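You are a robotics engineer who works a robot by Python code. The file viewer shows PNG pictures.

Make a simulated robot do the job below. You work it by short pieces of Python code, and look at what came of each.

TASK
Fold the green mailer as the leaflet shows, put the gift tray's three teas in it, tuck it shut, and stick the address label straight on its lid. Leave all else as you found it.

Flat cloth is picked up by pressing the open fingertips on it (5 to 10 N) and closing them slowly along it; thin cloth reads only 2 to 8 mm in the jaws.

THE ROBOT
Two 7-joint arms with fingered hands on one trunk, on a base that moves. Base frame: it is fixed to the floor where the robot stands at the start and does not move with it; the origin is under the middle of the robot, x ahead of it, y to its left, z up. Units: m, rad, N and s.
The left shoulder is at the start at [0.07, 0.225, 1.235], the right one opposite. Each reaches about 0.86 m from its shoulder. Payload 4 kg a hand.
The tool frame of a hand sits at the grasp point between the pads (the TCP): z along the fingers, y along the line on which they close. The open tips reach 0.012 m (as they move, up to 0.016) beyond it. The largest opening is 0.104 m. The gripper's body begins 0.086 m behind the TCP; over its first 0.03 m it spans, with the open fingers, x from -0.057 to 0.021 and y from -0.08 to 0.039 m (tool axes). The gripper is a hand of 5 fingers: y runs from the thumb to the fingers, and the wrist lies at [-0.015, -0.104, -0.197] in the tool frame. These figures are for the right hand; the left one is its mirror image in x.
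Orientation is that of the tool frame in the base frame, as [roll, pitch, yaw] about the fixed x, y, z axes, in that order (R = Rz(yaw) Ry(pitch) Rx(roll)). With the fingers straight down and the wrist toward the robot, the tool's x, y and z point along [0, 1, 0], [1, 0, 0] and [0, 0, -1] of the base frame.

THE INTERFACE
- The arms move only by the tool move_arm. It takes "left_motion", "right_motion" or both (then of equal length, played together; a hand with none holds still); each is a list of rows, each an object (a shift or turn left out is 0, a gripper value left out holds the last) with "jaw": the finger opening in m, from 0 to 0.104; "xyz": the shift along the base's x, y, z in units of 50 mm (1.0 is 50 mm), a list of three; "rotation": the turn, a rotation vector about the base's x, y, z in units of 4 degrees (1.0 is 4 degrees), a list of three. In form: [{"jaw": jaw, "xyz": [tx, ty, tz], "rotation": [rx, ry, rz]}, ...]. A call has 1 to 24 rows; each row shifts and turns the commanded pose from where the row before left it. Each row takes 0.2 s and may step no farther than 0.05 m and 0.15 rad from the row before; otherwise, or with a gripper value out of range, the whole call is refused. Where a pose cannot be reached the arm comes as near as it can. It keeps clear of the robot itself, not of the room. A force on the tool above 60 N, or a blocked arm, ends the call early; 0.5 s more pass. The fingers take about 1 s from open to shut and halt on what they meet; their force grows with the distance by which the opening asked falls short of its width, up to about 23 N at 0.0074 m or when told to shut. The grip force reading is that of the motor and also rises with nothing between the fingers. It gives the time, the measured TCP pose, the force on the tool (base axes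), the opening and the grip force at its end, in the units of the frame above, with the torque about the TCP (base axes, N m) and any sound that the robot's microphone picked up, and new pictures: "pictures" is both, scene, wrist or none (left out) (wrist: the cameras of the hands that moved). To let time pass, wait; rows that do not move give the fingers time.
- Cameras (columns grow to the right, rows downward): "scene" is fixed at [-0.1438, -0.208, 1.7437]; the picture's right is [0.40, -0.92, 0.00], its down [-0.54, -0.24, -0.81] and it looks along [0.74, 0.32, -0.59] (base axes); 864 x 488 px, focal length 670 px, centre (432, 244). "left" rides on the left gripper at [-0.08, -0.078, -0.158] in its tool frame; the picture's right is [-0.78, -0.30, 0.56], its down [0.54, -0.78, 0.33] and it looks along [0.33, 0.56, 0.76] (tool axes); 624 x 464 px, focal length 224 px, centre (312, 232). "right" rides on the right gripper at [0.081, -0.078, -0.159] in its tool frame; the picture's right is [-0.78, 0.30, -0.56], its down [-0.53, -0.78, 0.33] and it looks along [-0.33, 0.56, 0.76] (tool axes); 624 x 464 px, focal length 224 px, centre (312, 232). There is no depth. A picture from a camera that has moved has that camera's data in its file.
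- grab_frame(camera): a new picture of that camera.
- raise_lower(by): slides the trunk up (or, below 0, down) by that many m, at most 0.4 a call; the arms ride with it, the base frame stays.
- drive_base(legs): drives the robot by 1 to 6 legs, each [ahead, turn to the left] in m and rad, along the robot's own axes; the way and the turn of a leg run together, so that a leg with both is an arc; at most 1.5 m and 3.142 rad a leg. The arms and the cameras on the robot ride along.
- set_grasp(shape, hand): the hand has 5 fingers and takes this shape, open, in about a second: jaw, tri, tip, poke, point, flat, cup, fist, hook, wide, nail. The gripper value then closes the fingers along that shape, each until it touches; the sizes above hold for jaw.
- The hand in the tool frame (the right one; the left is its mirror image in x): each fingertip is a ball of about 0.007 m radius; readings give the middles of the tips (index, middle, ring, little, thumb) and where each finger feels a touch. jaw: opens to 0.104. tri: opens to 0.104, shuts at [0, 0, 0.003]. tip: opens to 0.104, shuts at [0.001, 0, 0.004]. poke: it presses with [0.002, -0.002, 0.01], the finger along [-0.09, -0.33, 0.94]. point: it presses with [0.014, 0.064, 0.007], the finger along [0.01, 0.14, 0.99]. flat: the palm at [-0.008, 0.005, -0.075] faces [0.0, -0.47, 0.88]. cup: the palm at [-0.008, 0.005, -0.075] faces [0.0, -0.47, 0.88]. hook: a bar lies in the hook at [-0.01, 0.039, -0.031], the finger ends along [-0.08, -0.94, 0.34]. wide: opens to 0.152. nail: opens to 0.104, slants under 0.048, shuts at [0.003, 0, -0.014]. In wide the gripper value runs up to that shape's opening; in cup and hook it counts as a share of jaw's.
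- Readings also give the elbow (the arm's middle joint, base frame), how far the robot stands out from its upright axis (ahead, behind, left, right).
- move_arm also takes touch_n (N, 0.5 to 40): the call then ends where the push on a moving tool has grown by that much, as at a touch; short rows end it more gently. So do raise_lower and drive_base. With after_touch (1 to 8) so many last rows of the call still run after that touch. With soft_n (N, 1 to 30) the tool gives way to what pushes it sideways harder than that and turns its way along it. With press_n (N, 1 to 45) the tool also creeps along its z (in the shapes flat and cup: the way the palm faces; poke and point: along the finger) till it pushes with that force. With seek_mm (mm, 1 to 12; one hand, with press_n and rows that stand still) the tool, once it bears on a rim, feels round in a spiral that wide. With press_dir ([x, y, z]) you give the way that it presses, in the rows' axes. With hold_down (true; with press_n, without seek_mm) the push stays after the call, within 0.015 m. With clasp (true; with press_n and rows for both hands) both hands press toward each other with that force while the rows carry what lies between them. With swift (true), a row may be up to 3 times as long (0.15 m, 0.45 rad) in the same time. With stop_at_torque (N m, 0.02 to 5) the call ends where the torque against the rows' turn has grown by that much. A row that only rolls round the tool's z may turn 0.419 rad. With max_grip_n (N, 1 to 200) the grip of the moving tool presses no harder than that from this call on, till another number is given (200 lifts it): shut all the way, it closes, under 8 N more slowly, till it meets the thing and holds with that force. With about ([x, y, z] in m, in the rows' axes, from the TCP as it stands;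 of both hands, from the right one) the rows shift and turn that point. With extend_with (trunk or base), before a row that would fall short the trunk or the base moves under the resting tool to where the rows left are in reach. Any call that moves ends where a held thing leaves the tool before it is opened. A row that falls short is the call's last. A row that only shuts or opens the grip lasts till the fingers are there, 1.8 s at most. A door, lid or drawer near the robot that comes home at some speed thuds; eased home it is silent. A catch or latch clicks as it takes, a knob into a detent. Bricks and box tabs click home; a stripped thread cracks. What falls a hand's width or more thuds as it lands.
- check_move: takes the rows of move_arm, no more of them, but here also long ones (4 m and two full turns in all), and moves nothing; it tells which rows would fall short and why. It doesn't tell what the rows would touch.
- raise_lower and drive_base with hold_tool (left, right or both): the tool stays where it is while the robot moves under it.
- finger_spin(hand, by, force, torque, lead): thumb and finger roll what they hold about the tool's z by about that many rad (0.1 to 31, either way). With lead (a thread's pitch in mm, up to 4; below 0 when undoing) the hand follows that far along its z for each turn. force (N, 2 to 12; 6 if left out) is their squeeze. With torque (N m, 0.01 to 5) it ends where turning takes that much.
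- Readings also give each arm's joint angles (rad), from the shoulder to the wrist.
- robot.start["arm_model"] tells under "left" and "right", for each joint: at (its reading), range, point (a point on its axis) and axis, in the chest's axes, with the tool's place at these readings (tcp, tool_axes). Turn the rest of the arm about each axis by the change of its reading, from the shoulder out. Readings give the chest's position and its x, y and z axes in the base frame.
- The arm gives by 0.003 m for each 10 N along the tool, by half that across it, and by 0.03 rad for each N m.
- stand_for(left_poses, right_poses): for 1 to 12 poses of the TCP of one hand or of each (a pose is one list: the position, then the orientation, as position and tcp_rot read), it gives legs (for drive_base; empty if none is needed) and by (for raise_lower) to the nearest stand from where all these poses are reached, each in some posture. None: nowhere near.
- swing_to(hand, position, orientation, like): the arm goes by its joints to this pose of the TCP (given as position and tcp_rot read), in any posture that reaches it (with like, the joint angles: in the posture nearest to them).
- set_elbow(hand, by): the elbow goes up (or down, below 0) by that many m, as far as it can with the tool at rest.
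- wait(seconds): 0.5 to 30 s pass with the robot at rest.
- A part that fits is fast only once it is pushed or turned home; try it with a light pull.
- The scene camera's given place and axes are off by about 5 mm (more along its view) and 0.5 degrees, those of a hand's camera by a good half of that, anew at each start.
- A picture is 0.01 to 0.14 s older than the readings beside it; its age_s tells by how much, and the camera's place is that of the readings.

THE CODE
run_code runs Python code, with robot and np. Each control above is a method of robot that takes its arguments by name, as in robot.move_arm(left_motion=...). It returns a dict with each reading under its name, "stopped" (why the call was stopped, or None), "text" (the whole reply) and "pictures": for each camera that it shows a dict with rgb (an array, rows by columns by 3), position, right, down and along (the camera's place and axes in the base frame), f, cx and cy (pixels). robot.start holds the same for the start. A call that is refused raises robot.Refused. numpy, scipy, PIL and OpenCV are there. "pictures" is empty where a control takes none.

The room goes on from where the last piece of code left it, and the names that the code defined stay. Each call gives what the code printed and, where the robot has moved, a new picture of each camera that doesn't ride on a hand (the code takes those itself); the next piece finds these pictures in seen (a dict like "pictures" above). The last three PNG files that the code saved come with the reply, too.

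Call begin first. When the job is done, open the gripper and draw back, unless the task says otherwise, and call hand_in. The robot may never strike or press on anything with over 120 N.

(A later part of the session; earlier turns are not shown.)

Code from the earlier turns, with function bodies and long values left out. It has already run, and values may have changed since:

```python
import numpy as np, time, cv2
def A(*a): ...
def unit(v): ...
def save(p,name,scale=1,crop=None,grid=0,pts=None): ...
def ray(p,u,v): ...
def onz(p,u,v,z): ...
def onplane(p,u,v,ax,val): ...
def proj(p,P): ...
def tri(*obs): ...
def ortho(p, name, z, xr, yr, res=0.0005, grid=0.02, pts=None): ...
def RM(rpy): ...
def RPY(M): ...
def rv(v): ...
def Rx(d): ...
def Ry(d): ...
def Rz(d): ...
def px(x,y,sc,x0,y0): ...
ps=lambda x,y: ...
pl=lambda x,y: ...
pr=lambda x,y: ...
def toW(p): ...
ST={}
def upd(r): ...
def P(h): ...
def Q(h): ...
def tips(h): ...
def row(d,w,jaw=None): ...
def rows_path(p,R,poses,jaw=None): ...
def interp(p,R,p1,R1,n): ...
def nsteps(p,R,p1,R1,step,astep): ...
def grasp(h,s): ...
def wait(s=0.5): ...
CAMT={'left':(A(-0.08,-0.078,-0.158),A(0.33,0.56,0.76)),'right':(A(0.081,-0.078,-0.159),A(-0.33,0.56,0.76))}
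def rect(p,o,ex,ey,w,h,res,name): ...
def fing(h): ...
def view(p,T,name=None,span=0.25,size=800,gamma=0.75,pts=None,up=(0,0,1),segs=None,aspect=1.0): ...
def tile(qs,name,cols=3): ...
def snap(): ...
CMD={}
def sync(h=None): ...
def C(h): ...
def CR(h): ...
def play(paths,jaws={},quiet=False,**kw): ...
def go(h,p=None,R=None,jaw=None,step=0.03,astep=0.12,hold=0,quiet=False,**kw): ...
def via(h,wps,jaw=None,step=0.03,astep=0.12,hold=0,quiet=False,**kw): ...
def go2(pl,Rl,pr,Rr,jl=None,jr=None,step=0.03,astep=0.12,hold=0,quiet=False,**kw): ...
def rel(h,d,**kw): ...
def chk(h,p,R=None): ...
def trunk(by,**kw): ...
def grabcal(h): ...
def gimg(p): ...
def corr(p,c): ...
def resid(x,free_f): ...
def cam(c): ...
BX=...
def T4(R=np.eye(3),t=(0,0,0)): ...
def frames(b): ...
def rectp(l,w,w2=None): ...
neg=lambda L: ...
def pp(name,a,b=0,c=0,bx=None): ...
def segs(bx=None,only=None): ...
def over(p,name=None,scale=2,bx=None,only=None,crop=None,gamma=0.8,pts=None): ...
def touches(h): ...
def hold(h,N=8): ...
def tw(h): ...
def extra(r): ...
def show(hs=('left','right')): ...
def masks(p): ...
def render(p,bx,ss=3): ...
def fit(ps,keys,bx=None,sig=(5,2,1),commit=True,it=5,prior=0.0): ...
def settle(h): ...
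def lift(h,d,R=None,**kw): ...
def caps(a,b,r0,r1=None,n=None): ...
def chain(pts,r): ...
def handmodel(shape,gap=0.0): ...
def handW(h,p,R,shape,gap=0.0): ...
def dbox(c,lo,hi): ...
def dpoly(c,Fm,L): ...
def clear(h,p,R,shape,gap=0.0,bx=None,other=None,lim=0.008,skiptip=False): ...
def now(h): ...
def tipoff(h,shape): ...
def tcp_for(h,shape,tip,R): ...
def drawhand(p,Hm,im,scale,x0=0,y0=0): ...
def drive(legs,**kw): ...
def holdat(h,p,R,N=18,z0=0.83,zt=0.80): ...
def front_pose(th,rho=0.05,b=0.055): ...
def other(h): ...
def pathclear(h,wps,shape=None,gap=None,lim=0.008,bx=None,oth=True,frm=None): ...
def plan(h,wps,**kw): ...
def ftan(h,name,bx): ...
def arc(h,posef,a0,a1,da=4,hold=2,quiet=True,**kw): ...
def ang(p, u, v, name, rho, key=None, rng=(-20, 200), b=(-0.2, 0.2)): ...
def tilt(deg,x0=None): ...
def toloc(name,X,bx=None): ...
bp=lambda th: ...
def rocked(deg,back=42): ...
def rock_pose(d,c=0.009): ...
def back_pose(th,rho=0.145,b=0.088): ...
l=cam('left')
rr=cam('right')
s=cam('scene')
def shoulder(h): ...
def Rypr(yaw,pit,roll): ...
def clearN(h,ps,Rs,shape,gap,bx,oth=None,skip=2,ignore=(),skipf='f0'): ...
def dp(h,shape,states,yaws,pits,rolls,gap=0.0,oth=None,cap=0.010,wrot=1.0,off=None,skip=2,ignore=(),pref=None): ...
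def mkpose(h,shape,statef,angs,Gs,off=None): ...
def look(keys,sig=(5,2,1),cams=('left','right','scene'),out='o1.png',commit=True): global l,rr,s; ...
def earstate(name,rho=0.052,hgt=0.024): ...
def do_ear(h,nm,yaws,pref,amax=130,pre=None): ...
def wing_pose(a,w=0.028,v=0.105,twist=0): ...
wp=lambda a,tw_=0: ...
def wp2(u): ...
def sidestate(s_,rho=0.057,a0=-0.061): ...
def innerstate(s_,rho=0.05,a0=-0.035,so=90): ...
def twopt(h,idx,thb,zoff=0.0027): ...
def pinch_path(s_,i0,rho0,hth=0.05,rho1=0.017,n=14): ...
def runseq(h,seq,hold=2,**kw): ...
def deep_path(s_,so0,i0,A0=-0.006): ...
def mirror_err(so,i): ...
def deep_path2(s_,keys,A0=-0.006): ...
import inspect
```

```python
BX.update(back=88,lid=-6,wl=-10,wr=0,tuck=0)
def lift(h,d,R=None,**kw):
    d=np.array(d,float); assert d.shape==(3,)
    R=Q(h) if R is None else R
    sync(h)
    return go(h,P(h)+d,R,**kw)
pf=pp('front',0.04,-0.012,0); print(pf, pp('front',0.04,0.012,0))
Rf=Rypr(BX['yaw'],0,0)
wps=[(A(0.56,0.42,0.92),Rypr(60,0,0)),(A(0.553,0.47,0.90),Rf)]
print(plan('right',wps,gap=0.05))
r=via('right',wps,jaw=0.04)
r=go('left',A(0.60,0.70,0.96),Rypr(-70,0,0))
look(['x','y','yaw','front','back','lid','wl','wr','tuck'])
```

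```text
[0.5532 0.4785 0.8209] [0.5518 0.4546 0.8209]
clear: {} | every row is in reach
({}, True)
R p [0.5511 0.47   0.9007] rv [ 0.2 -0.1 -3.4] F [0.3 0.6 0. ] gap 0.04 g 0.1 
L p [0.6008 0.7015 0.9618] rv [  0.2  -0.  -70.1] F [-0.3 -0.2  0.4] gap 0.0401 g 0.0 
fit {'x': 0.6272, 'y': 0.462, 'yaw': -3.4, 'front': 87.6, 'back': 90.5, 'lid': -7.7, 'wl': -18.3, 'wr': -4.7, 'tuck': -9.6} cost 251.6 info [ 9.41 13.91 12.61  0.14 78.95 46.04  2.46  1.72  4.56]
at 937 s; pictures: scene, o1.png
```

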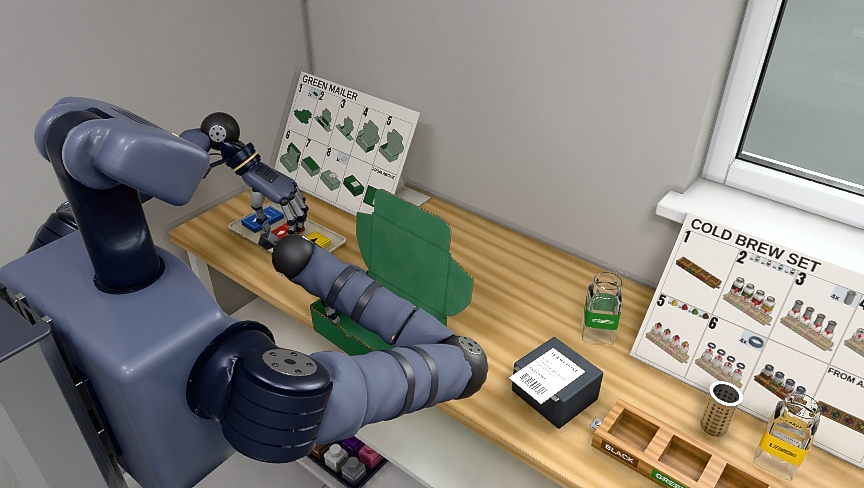

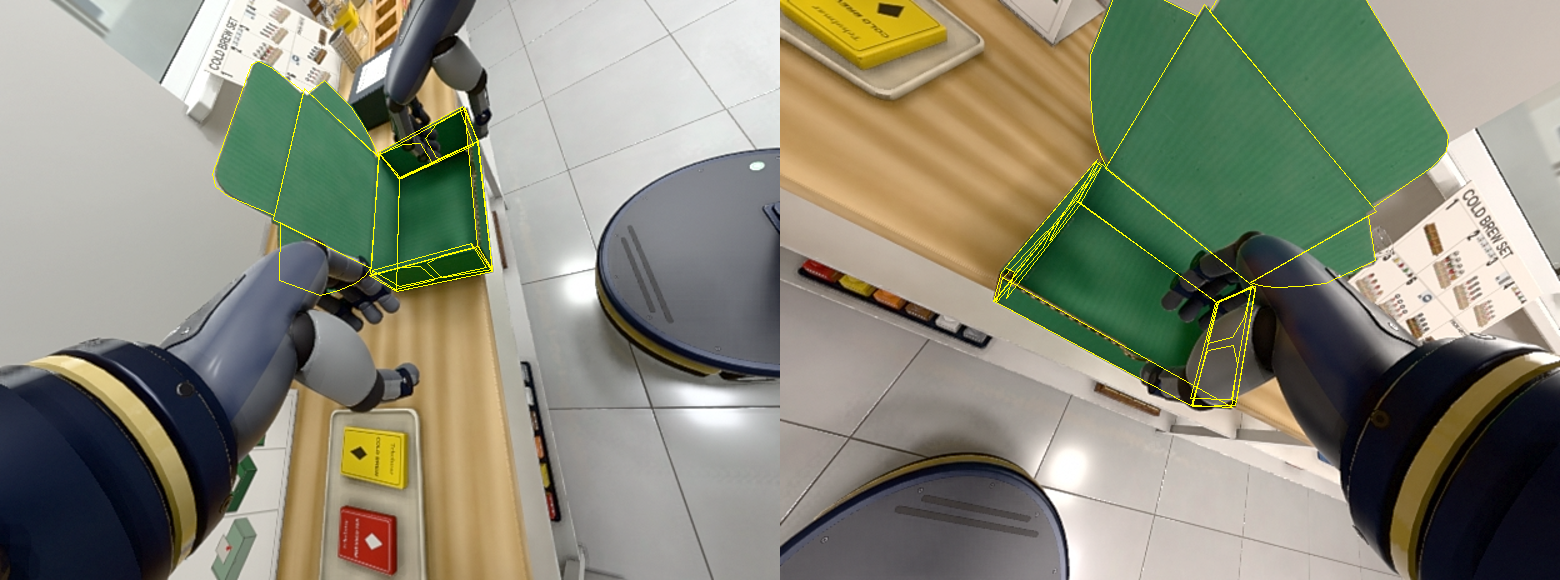

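```python
pf=pp('front',0.045,-0.008,0); print(pf)
r=go('right',A(pf[0],pf[1],0.828),Rf,step=0.02,touch_n=3)
r=go('right',jaw=0.0,hold=2,max_grip_n=8)
print(tw('right'))
```

```text
[0.5514 0.4745 0.826 ]
R p [0.5518 0.4735 0.8276] rv [ 0.3 -0.1 -3.2] F [-0.9 -0.5  0.6] gap 0.04 g 0.1 
R p [0.5516 0.4737 0.8276] rv [ 0.2 -0.1 -3.1] F [ 0.2  0.6 -0.1] gap 0.0001 g 8.3 {'idx': [0.5541, 0.4793, 0.8233], 'mid': [0.5524, 0.4629, 0.8234], 'ring': [0.5492, 0.4466, 0.826], 'thumb': [0.5506, 0.4736, 0.8249]}
{'idx': [0.5541, 0.4793, 0.8233], 'mid': [0.5524, 0.4629, 0.8234], 'ring': [0.5492, 0.4466, 0.826], 'thumb': [0.5506, 0.4736, 0.8249]}
at 943 s; pictures: scene
```

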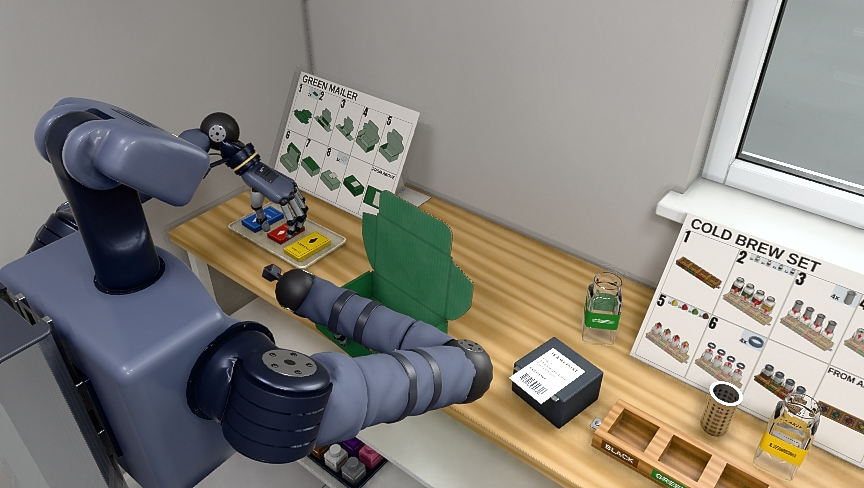

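```python
r=go('right',A(0.638,0.463,0.8285),Rypr(3.5,0,0),step=0.012,hold=2)
BX.update(x=0.715,y=0.455,yaw=-1)
look(['x','y','yaw','front','back','lid','wl','wr','tuck'],sig=(8,4,2,1))
```

```text
R p [0.6375 0.4625 0.8287] rv [-0.   0.1  3.6] F [0.1 0.7 0.2] gap 0.0001 g 7.9 {'idx': [0.6399, 0.4695, 0.8244], 'mid': [0.6378, 0.4523, 0.8243], 'ring': [0.6362, 0.435, 0.8272], 'thumb': [0.6369, 0.4633, 0.8256]}
fit {'x': 0.7144, 'y': 0.4469, 'yaw': -5.7, 'front': 92.0, 'back': 85.4, 'lid': -2.4, 'wl': -7.9, 'wr': 7.1, 'tuck': 6.6} cost 312.5 info [12.43 12.88 10.9   0.   44.79 21.56  0.73  1.06  1.17]
at 945 s; pictures: scene, o1.png
```

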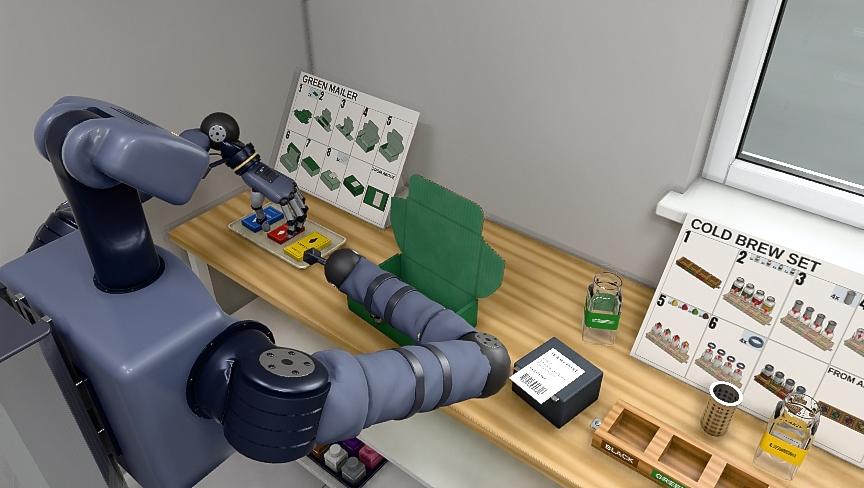

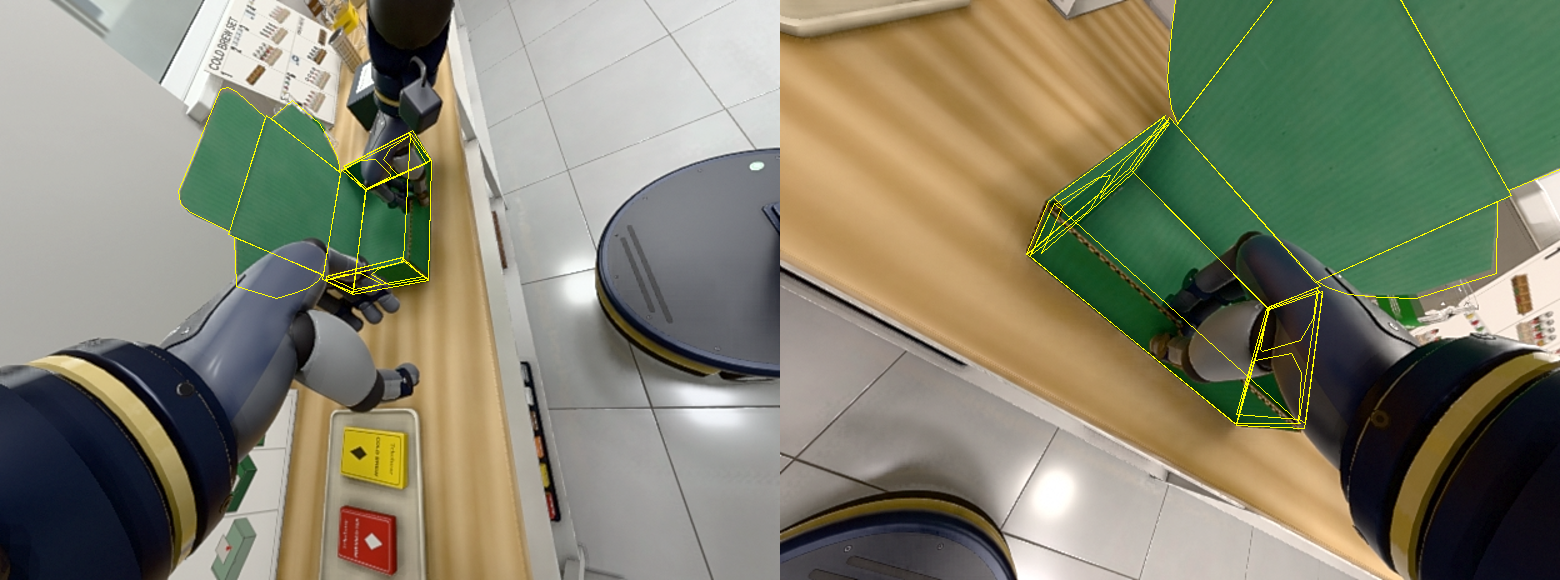

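```python
c=A(0.7144,0.447,0); 
p1=c+A(0,0.003,0)+Rz(5.7)@(C('right')-c)
r=go('right',p1,Rz(5.7)@CR('right'),step=0.01,astep=0.04,hold=2)
r=go('right',jaw=0.035,hold=2,max_grip_n=200)
r=go('right',C('right')+A(0,0,0.09),CR('right'))
BX.update(yaw=0,front=88)
look(['x','y','yaw','back','lid','wl','wr','tuck'],sig=(8,4,2,1))
```

```text
R p [0.6359 0.458  0.8303] rv [-0.1 -0.   9. ] F [ 0.  -0.4 -0.5] gap 0.0001 g 8.3 {'idx': [0.6389, 0.4657, 0.8265], 'mid': [0.6371, 0.4491, 0.8259], 'thumb': [0.6357, 0.4578, 0.828]}
R p [0.636  0.4579 0.8303] rv [-0.1 -0.   9. ] F [ 0.6 -0.4  0. ] gap 0.0348 g 0.1 
R p [0.6362 0.4573 0.9198] rv [-0.1 -0.   9. ] F [0.7 0.7 0. ] gap 0.0348 g 0.1 
fit {'x': 0.7139, 'y': 0.4454, 'yaw': -3.3, 'back': 94.1, 'lid': -13.3, 'wl': -15.5, 'wr': -1.6, 'tuck': -0.8} cost 357.2 info [ 6.5  13.55 11.35 46.62 26.32  1.48  0.52  1.88]
at 949 s; pictures: scene, o1.png
```

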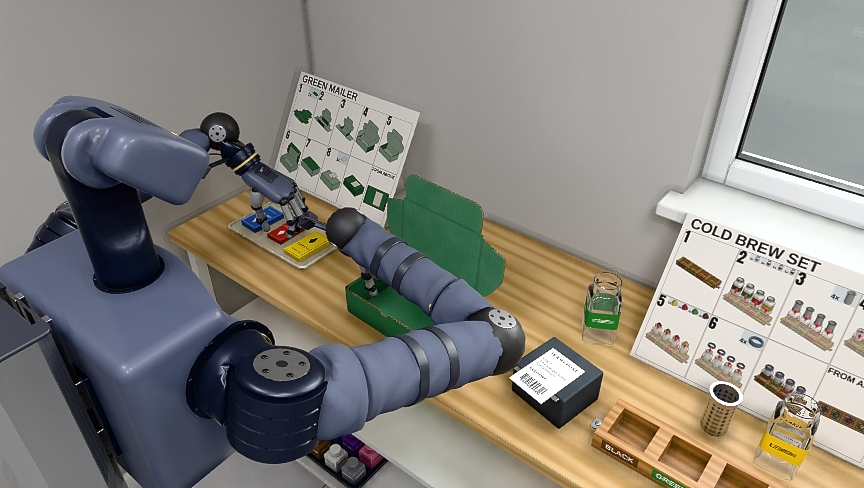

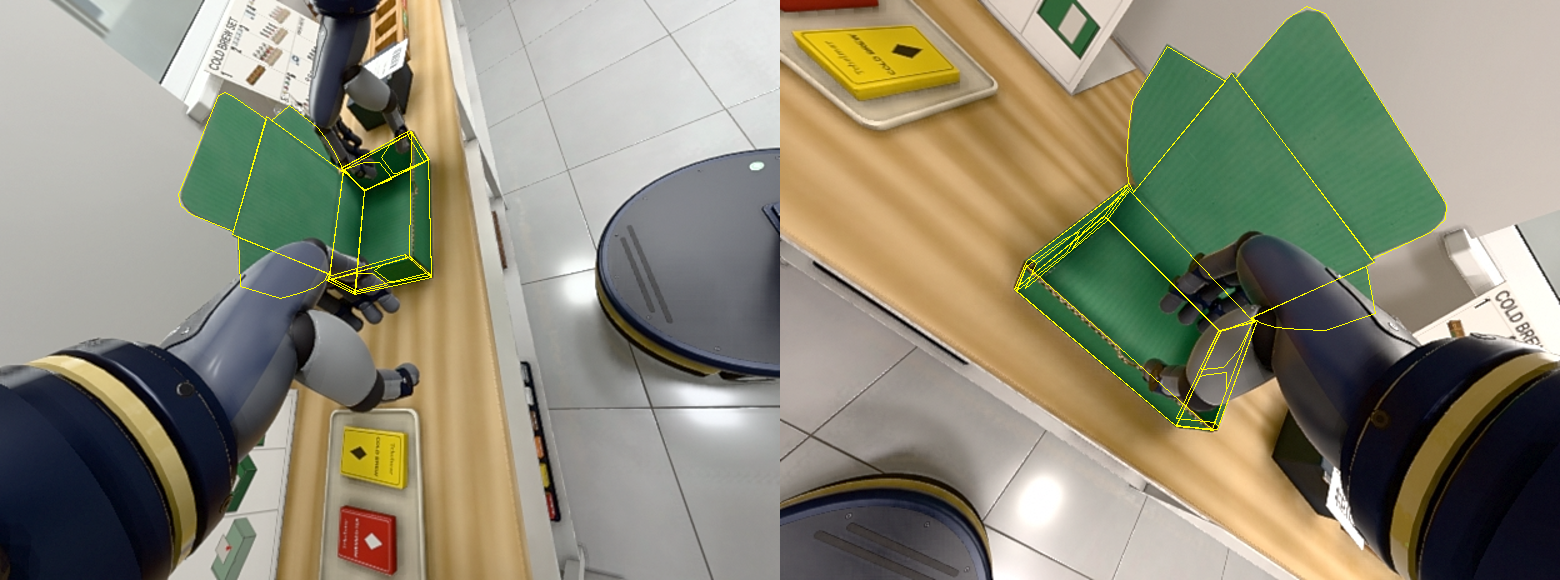

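```python
BX.update(back=88,front=86)
fit([l,rr,s],['x','y','yaw','lid','wl','wr','tuck'],sig=(2,1))
wps=[(A(0.58,0.40,0.93),Rypr(50,0,0)),(A(0.59,0.39,0.92),Rypr(87,0,0))]
print(plan('right',wps,gap=0.05))
r=via('right',wps,jaw=0.07)
r=go('left',A(0.56,0.68,0.96),Rypr(-70,0,0))
r=drive([[0.08,0]])
show(); print(shoulder('left'),shoulder('right'))
look(['x','y','yaw','lid','wl','wr','tuck'],sig=(8,4,2,1))
```

```text
fit {'x': 0.7138, 'y': 0.4458, 'yaw': -3.5, 'lid': -2.6, 'wl': -14.0, 'wr': -2.8, 'tuck': -13.1} cost 367.2 info [ 8.98 13.42 11.16 26.79  1.56  0.68  2.97]
clear: {} | every row is in reach
({}, True)
R p [0.5896 0.3901 0.9199] rv [-0.  -0.2 87.3] F [ 1.4  0.3 -1.1] gap 0.0695 g 0.0 
L p [0.5595 0.6829 0.9614] rv [  0.3  -0.1 -70.1] F [ 1.3  0.1 -0.9] gap 0.0401 g 0.0 
robot [0.2135 0.4305] -0.2 None
L p [0.6381 0.6812 0.963 ] rv [  0.2  -0.  -70.1] F [-0.7 -0.1  0.3] gap 0.0401 g 0.1 
R p [0.6675 0.3901 0.9213] rv [ 0.  -0.2 87.1] F [ 0.4 -0.1 -0.1] gap 0.0695 g 0.0 
[0.282  0.6585 1.1544] [0.2796 0.2085 1.1544]
fit {'x': 0.7133, 'y': 0.4467, 'yaw': -3.3, 'lid': -2.1, 'wl': -13.5, 'wr': -7.6, 'tuck': -11.9} cost 1699.9 info [ 7.57 11.03  9.57 21.39  0.9   1.58  2.05]
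at 955 s; pictures: scene, o1.png
```

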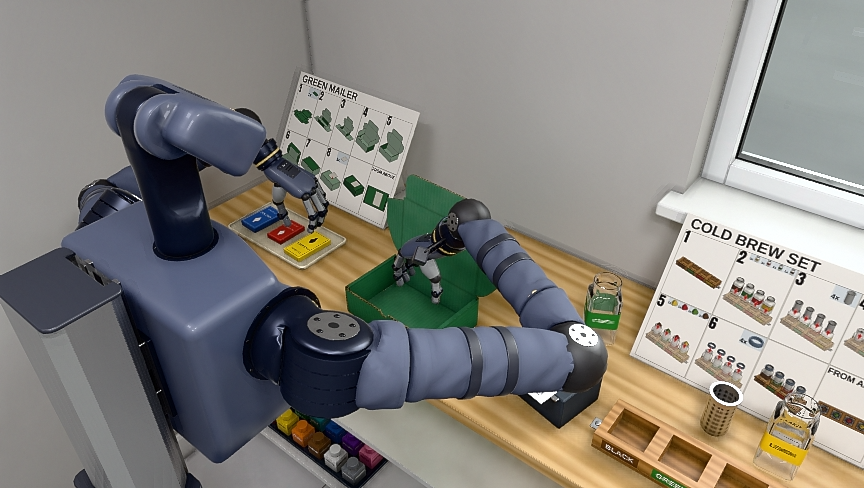

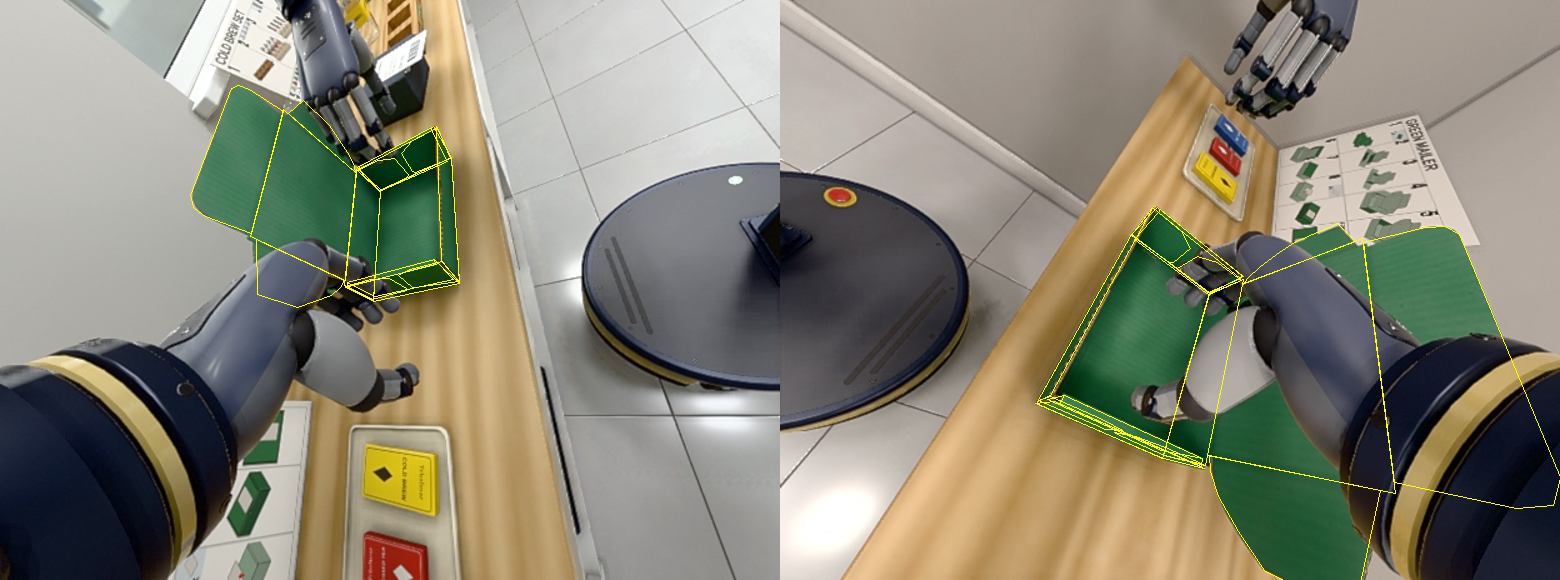

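```python
def wingstate(side,B0,d=0.044,v=0.056,defl=10):
    k='w'+side; w0=B0[k]
    def f(a):
        bx=dict(B0); bx[k]=a
        bx['lid']=B0['lid']+defl*np.cos(np.radians(a))*np.clip((a-w0)/15,0,1)*(1 if a<90 else 0.6)
        if a<w0: # approach
            return dict(B0),pp(k,d,-v if side=='l' else v,-0.0085,bx)
        return bx,pp(k,d,-v if side=='l' else v,-0.0085,bx)
    return f
B0=dict(BX)
ph=pp('base',-0.022,-0.025,0); Rh=Rypr(90+BX['yaw'],0,0); ph[2]=0.795
print(ph, clear('right',ph,Rh,'jaw',0.08,lim=0.015))
oth=handW('right',ph,Rh,'jaw',0.08)
sf=wingstate('l',B0)
angs=[-30,-13,5,30,55,80,105,128]
Gs=dp('left','point',[sf(a) for a in angs],range(-130,-19,10),range(-70,1,10),range(-40,41,20),oth=oth,pref=(-90,-40,0))
pf=mkpose('left','point',sf,angs,Gs)
for a in angs:
    p,R,bx=pf(a); print(a,np.round(p,3),clear('left',p,R,'point',bx=bx,other=oth,skiptip=True))
print(ST['right']['el'])
```

```text
[0.6898 0.423  0.795 ] {'f1/table': 4, 'f1/base': 2}
dp [((-70, -20, -20), 4), ((-70, -10, -20), -2), ((-80, -10, -20), 4), ((-80, -20, -20), 7), ((-80, -30, -20), 9), ((-80, -40, -20), 11), ((-80, -40, -20), 10), ((-80, -40, -20), 7)]
-30 [0.824 0.637 0.877] {'th/wl': 4}
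-13 [0.812 0.648 0.888] {'f0/wl': -2}
5 [0.8   0.654 0.89 ] {'f0/wl': 4}
30 [0.782 0.649 0.878] {'f0/wl': 7}
55 [0.769 0.634 0.869] {}
80 [0.762 0.612 0.863] {}
105 [0.762 0.593 0.866] {}
128 [0.768 0.575 0.866] {'f0/wl': 7}
[0.5373 0.0107 1.082 ]
at 955 s; pictures: none, as the robot has not moved
```

```python
Gs=dp('left','point',[sf(a) for a in angs],range(-130,-49,10),range(-60,1,10),range(-50,1,10),oth=oth,pref=(-90,-30,-20),skip=3)
pf=mkpose('left','point',sf,angs,Gs)
for a in angs:
    p,R,bx=pf(a); print(a,np.round(p,3),clear('left',p,R,'point',bx=bx,other=oth,skiptip=True), np.round(p+R@A(0.015,-0.104,-0.197),3))
p,R,_=pf(-30)
wps=[(A(0.72,0.70,0.97),Rypr(-80,-10,-10)),(p+A(0.01,0.05,0.04),R),(p,R)]
print(chk('left',wps+[pf(a)[:2] for a in angs[1:]]))
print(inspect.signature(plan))
```

```text
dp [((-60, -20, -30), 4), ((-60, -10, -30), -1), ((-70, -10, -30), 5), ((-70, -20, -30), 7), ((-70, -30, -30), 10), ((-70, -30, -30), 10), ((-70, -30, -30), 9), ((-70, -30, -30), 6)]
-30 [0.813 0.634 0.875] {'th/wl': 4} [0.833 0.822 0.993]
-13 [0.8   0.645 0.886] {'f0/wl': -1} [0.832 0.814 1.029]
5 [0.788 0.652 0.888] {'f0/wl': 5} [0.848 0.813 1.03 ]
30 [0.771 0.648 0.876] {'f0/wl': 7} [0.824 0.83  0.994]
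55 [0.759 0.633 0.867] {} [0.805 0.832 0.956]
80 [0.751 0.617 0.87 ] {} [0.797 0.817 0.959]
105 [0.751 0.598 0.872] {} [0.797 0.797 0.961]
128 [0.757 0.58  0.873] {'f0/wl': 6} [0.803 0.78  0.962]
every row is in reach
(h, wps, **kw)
at 955 s; pictures: scene
```

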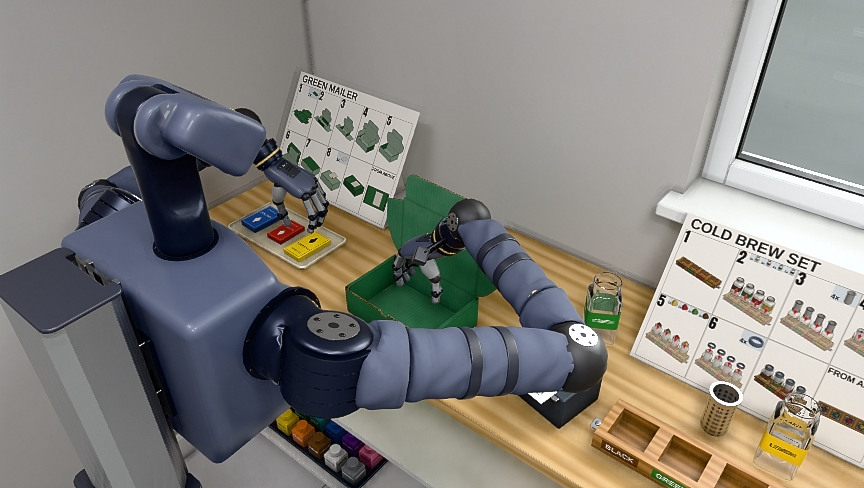

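```python
r=go('right',A(ph[0],ph[1],0.90),Rh,jaw=0.08)
r=holdat('right',ph,Rh,N=22)
r=grasp('left','point'); sync('left')
print(plan('left',wps,shape='point'))
r=via('left',wps[:2])
look(['x','y','yaw','lid','wl'],sig=(3,1),commit=False)
show()
```

```text
R p [0.6904 0.4223 0.8987] rv [-0.  -0.1 86.6] F [ 1.2 -0.5  0. ] gap 0.079 g 0.1 
R p [0.6921 0.4237 0.7951] rv [ 0.2 -0.2 86.5] F [ 0.9 -0.5  2.4] gap 0.0793 g 0.1 {'mid': [0.7027, 0.4698, 0.7832]}
    stopped in row 7 (right hand): the force on the tool changed by as much as was asked 
R p [0.6916 0.4248 0.7941] rv [-0.2 -0.9 86.6] F [-1.  -3.4 21.9] gap 0.0799 g 0.0 {'mid': [0.7026, 0.4703, 0.7839], 'thumb': [0.6855, 0.3701, 0.7836]}
clear: {'th/wl': (4, 2)} | every row is in reach
({'th/wl': (4, 2)}, True)
L p [0.8229 0.6836 0.9168] rv [-37.9  -2.3 -63.5] F [0.5 0.6 0.1] gap 0.096 g 0.1 
fit {'x': 0.7133, 'y': 0.4456, 'yaw': -3.4, 'lid': -2.6, 'wl': -14.6} cost 2264.4 info [28.31 52.3  25.89 54.5   7.26]
L p [0.8229 0.6836 0.9168] rv [-37.9  -2.3 -63.5] F [0.5 0.6 0.1] gap 0.096 g 0.1 
R p [0.6926 0.4245 0.7935] rv [ 0.3 -1.  86.6] F [-0.8 -3.1 21.7] gap 0.0807 g 0.1 {'mid': [0.704, 0.4728, 0.7816], 'thumb': [0.6855, 0.3714, 0.7831]}
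at 966 s; pictures: scene, o1.png
```

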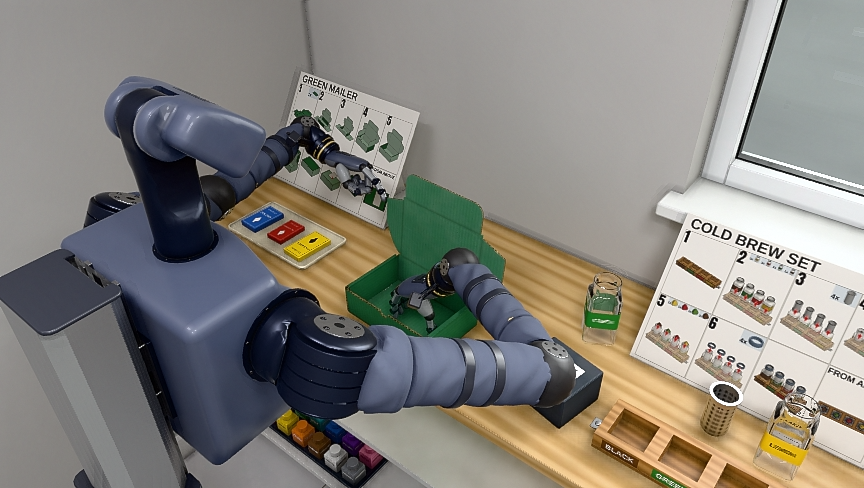

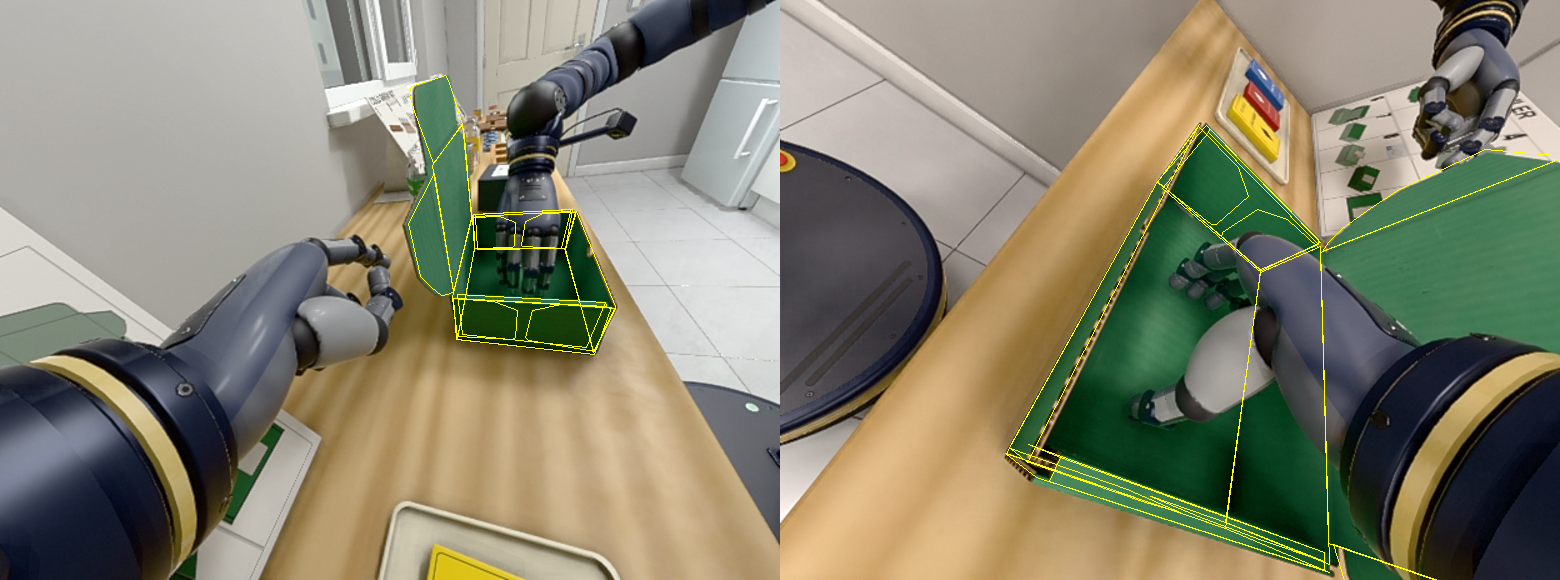

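```python
p,R,_=pf(-30)
r=go('left',p,R,step=0.015)
def sweep(h,pf,a0,a1,da=5,hold=2,**kw):
    n=max(1,int(np.ceil(abs(a1-a0)/da))); path=[pf(a)[:2] for a in np.linspace(a0,a1,n+1)[1:]]
    # subdivide
    out=[];p,R=CMD[h]
    for p1,R1 in path:
        out+=interp(p,R,p1,R1,nsteps(p,R,p1,R1,0.02,0.1)); p,R=p1,R1
    return play({h:out+[out[-1]]*hold},**kw)
r=sweep('left',pf,-30,10)
r=sweep('left',pf,10,45)
BX.update(wl=45,lid=4)
look(['x','y','yaw','lid','wl'],sig=(5,2,1))
print(tips('left')[0], pf(45)[0]+pf(45)[1]@tipoff('left','point'))
```

```text
L p [0.8153 0.6352 0.8748] rv [-37.6  -2.2 -63.5] F [-0.3 -0.7  0.2] gap 0.096 g 0.1 
L p [0.7872 0.6526 0.885 ] rv [-33.5   8.1 -71.1] F [ 2.3 -1.4  0.3] gap 0.0 g 0.0 {'idx': [0.7902, 0.5912, 0.9043]}
L p [0.7659 0.6406 0.8699] rv [-41.9  -4.4 -73.9] F [ 2.7  2.4 -0.6] gap 0.0961 g 0.2 {'idx': [0.768, 0.5802, 0.9022]}
fit {'x': 0.7134, 'y': 0.4453, 'yaw': -3.8, 'lid': 12.3, 'wl': 37.6} cost 2211.5 info [29.32 52.54 21.58 55.42  2.49]
[0.7732 0.5888 0.9028] [0.7703 0.5863 0.9036]
at 973 s; pictures: scene, o1.png
```

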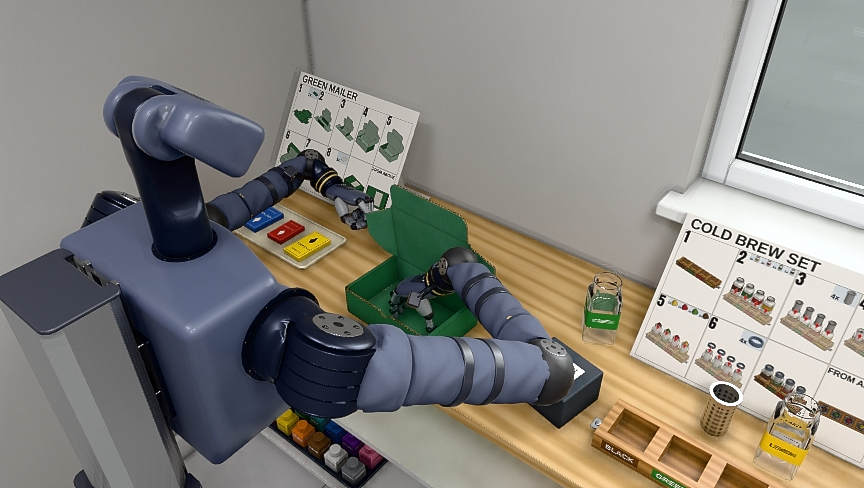

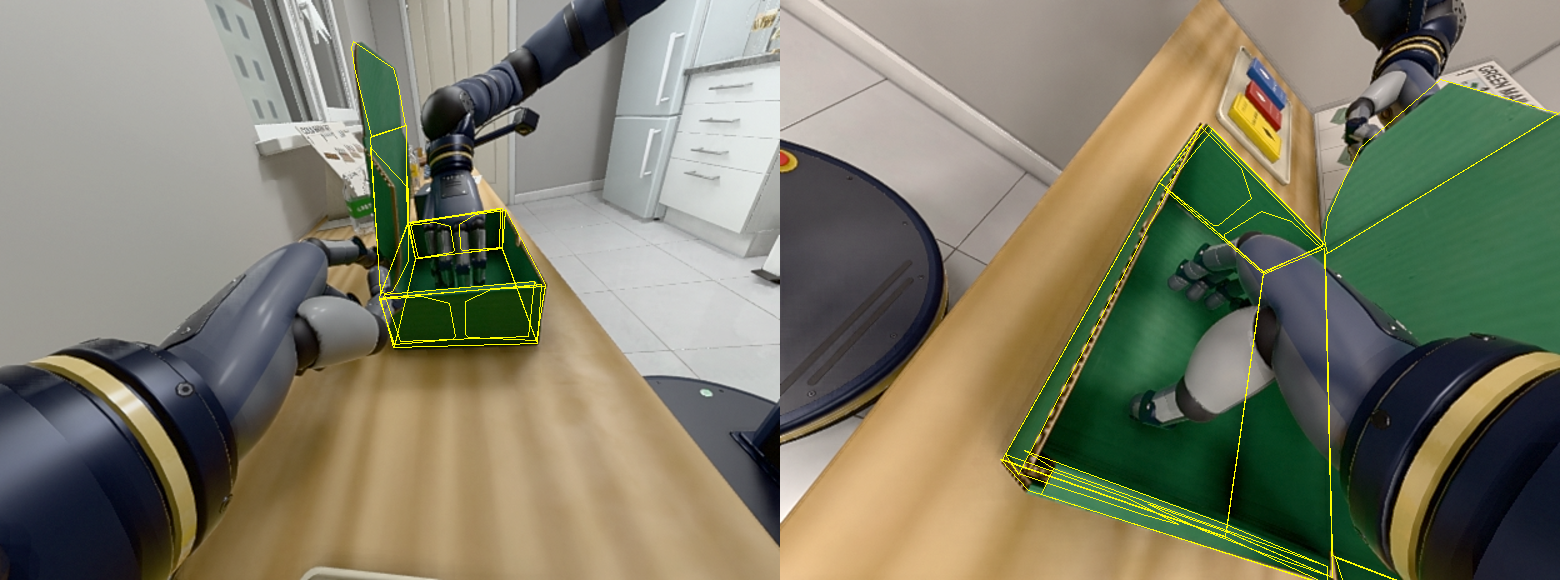

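```python
def loc(name,X,bx=None): return np.round((np.linalg.inv(frames(bx or BX)[name])@np.r_[X,1])[:3],4)
print(loc('wl',tw('left')['idx']))
r=sweep('left',pf,45,70)
r=sweep('left',pf,70,95)
BX.update(wl=88,lid=4)
look(['x','y','yaw','lid','wl'],sig=(5,2,1))
print(tips('left')[0], pf(95)[0]+pf(95)[1]@tipoff('left','point'), loc('wl',tw('left')['idx']))
```

```text
[ 0.0391 -0.058  -0.003 ]
L p [0.757  0.6262 0.8678] rv [-44.2  -7.6 -74.3] F [ 0.6  1.9 -0.9] gap 0.0 g 0.0 {'idx': [0.759, 0.5668, 0.9056]}
L p [0.7538 0.6076 0.8717] rv [-44.2  -8.  -74.3] F [ 1.   2.4 -2.5] gap 0.0963 g 0.0 {'idx': [0.7641, 0.5485, 0.9077]}
fit {'x': 0.7127, 'y': 0.4454, 'yaw': -3.5, 'lid': 8.2, 'wl': 96.4} cost 2393.4 info [35.42 53.59 22.32 75.18  2.92]
[0.7597 0.5561 0.9091] [0.7565 0.5545 0.9084] [ 0.0253 -0.0618 -0.0033]
at 976 s; pictures: scene, o1.png
```

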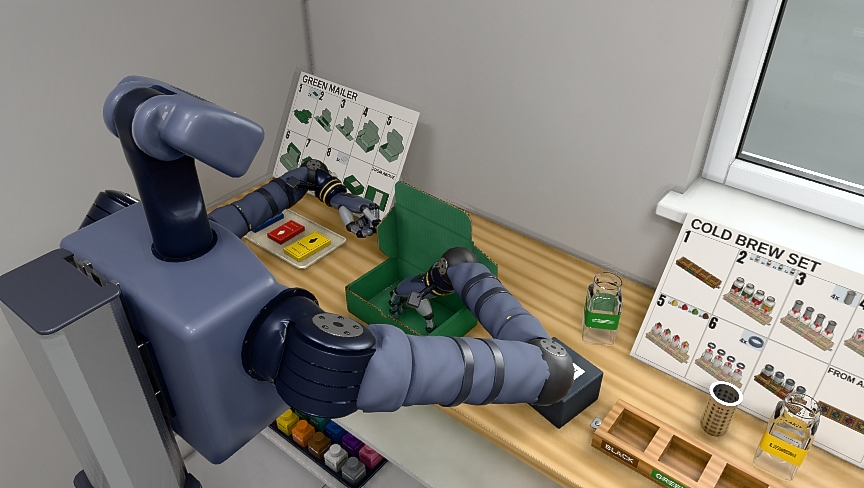

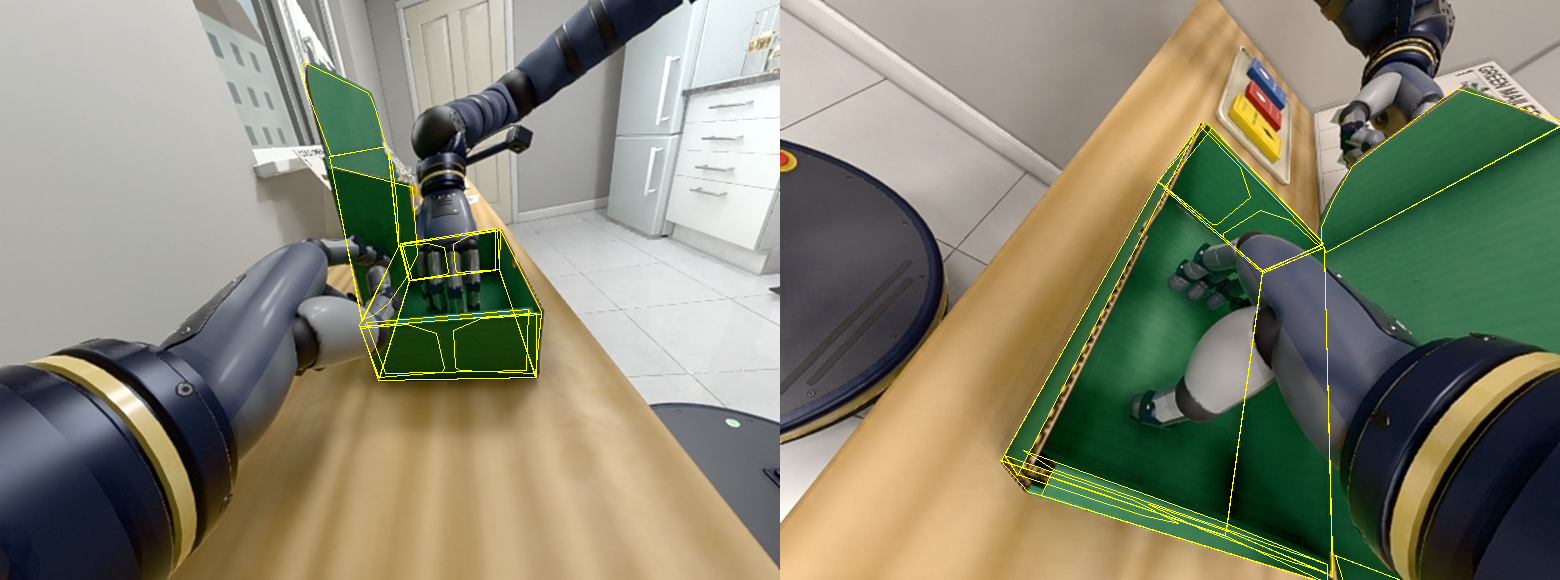

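```python
B1=dict(BX)
def sf2(a):
    bx=dict(B1); bx['wl']=a; bx['lid']=B1['lid']-3*(a-96)/30
    return bx,pp('wl',0.040,-0.063,-0.0095,bx)
pf2=mkpose('left','point',sf2,[96,124],np.array([(-70,-30,-30),(-65,-30,-25)],float))
for a in (96,110,124):
    p,R,bx=pf2(a); print(a,np.round(p,3),clear('left',p,R,'point',bx=bx,other=now('right'),skiptip=True))
r=go('left',*pf2(96)[:2],step=0.005)
r=sweep('left',pf2,96,122,da=3)
BX.update(wl=120,lid=5)
look(['x','y','yaw','lid','wl'],sig=(5,2,1))
print(tips('left')[0], pf2(122)[0]+pf2(122)[1]@tipoff('left','point'), loc('wl',tw('left')['idx']))
```

```text
96 [0.743 0.605 0.87 ] {}
110 [0.742 0.595 0.872] {}
124 [0.743 0.585 0.874] {}
L p [0.7472 0.6067 0.8701] rv [-44.2  -8.  -74.3] F [ 1.2  2.5 -1. ] gap 0.0 g 0.1 {'idx': [0.7581, 0.545, 0.909]}
L p [0.7457 0.5889 0.8734] rv [-39.8 -12.2 -69.6] F [ 0.   2.8 -0.5] gap 0.096 g 0.0 {'idx': [0.7598, 0.5304, 0.9065]}
fit {'x': 0.7132, 'y': 0.4454, 'yaw': -3.6, 'lid': 6.3, 'wl': 126.5} cost 2377.9 info [37.22 58.62 26.06 83.34 17.02]
[0.7554 0.5373 0.9087] [0.7525 0.5355 0.9094] [ 0.0357 -0.0601 -0.0044]
at 979 s; pictures: scene, o1.png
```

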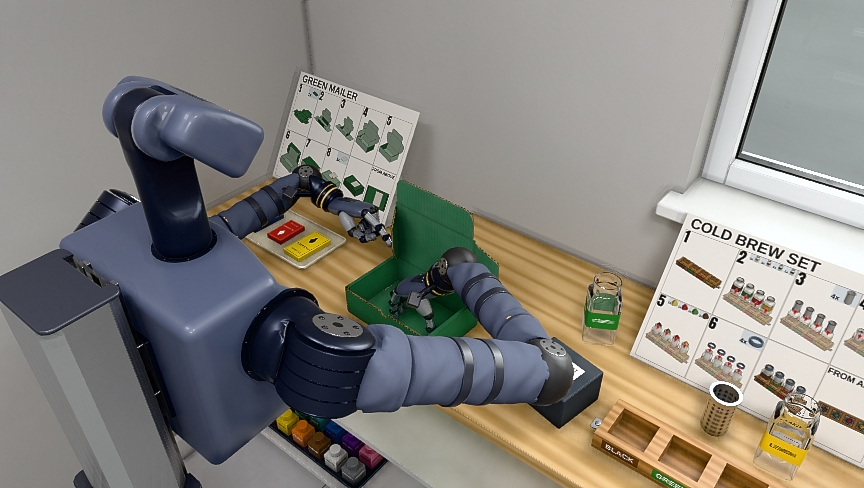

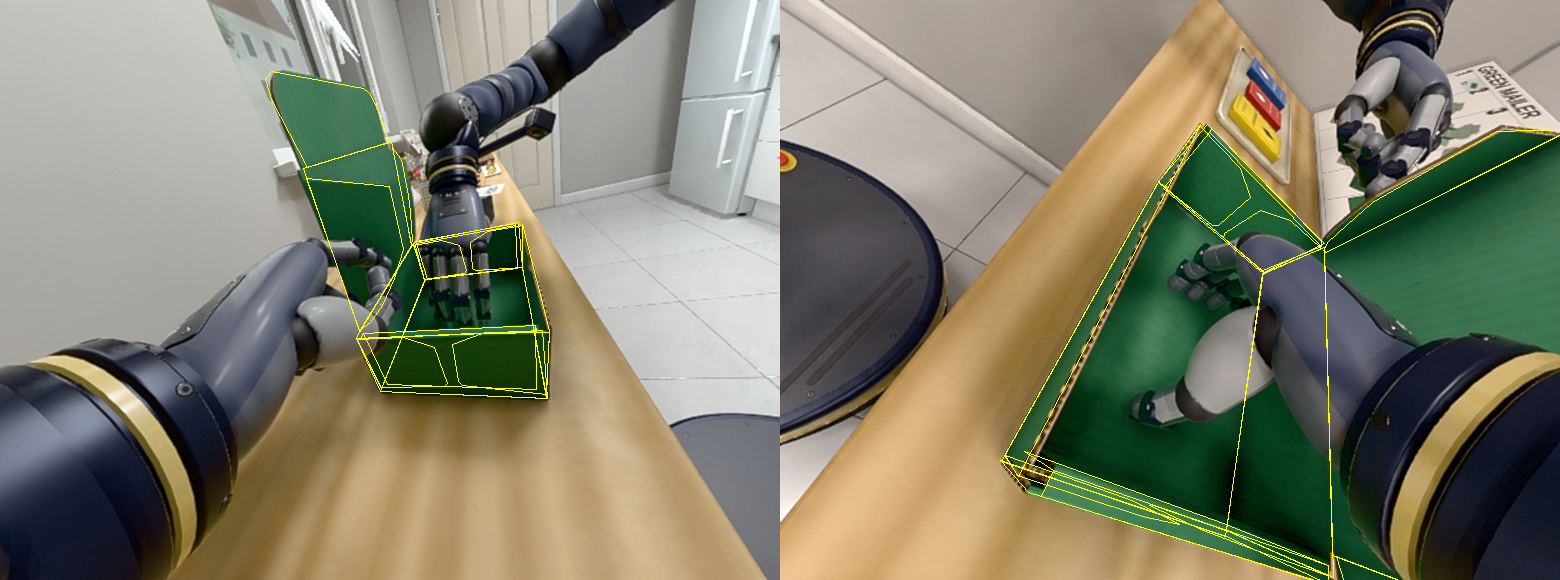

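```python
r=sweep('left',pf2,122,70,da=6)
def campose(h,c,T,R):
    # tcp so that the camera of hand h stands at c
    return np.array(c,float)-R@CAMT[h][0]
Rl=Rypr(-20,-15,0)
pl=campose('left',pp('base',-0.17,0.106,0.24),None,Rl); print(pl)
wps=[(C('left')+A(-0.03,0.05,0.03),CR('left')),(A(0.66,0.67,0.92),Rypr(-45,-20,-10)),(pl,Rl)]
BX.update(wl=90,lid=7)
print(plan('left',wps,shape='point'), clear('left',pl,Rl,'point',other=now('right'),lim=0.02))
```

```text
L p [0.7495 0.6224 0.8678] rv [-43.9  -7.9 -74.7] F [ 0.2 -0.   0.4] gap 0.096 g 0.0 
[0.6868 0.5973 0.8886]
clear: {'f0/wl': (6, 2)} | every row is in reach
({'f0/wl': (6, 2)}, True) {'f0/wl': 6}
at 981 s; pictures: scene
```

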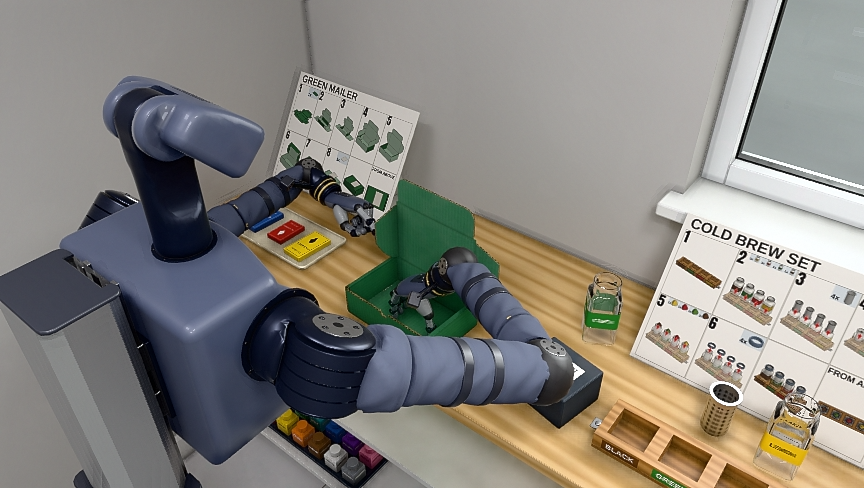

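```python
Rl=Rypr(-5,-15,0)
pl=campose('left',pp('base',-0.18,0.106,0.25),None,Rl); print(pl)
wps=[(C('left')+A(-0.03,0.05,0.03),CR('left')),(A(0.66,0.67,0.92),Rypr(-45,-20,-10)),(pl,Rl)]
print(plan('left',wps,shape='point'))
r=via('left',wps,hold=1)
look(['x','y','yaw','lid','wl','tuck'],sig=(5,2,1))
v1=view(l,pp('wl',0.03,-0.08,0),span=0.2,size=700,segs=segs(only=['wl','lid','il','sl','ml']))
v2=view(l,pp('wl',0.03,-0.08,0),span=0.2,size=700)
tile([v1,v2],'t.png',2)
```

```text
[0.663  0.6321 0.8986]
clear: {} | every row is in reach
({}, True)
L p [0.6658 0.6319 0.899 ] rv [ -0.8 -15.3  -4.8] F [ 1.   0.7 -0.2] gap 0.096 g 0.0 
fit {'x': 0.7126, 'y': 0.4457, 'yaw': -3.4, 'lid': 4.1, 'wl': 84.1, 'tuck': -2.6} cost 2423.4 info [30.95 66.52 25.32 30.88  8.69  0.65]
at 985 s; pictures: scene, o1.png, t.png
```

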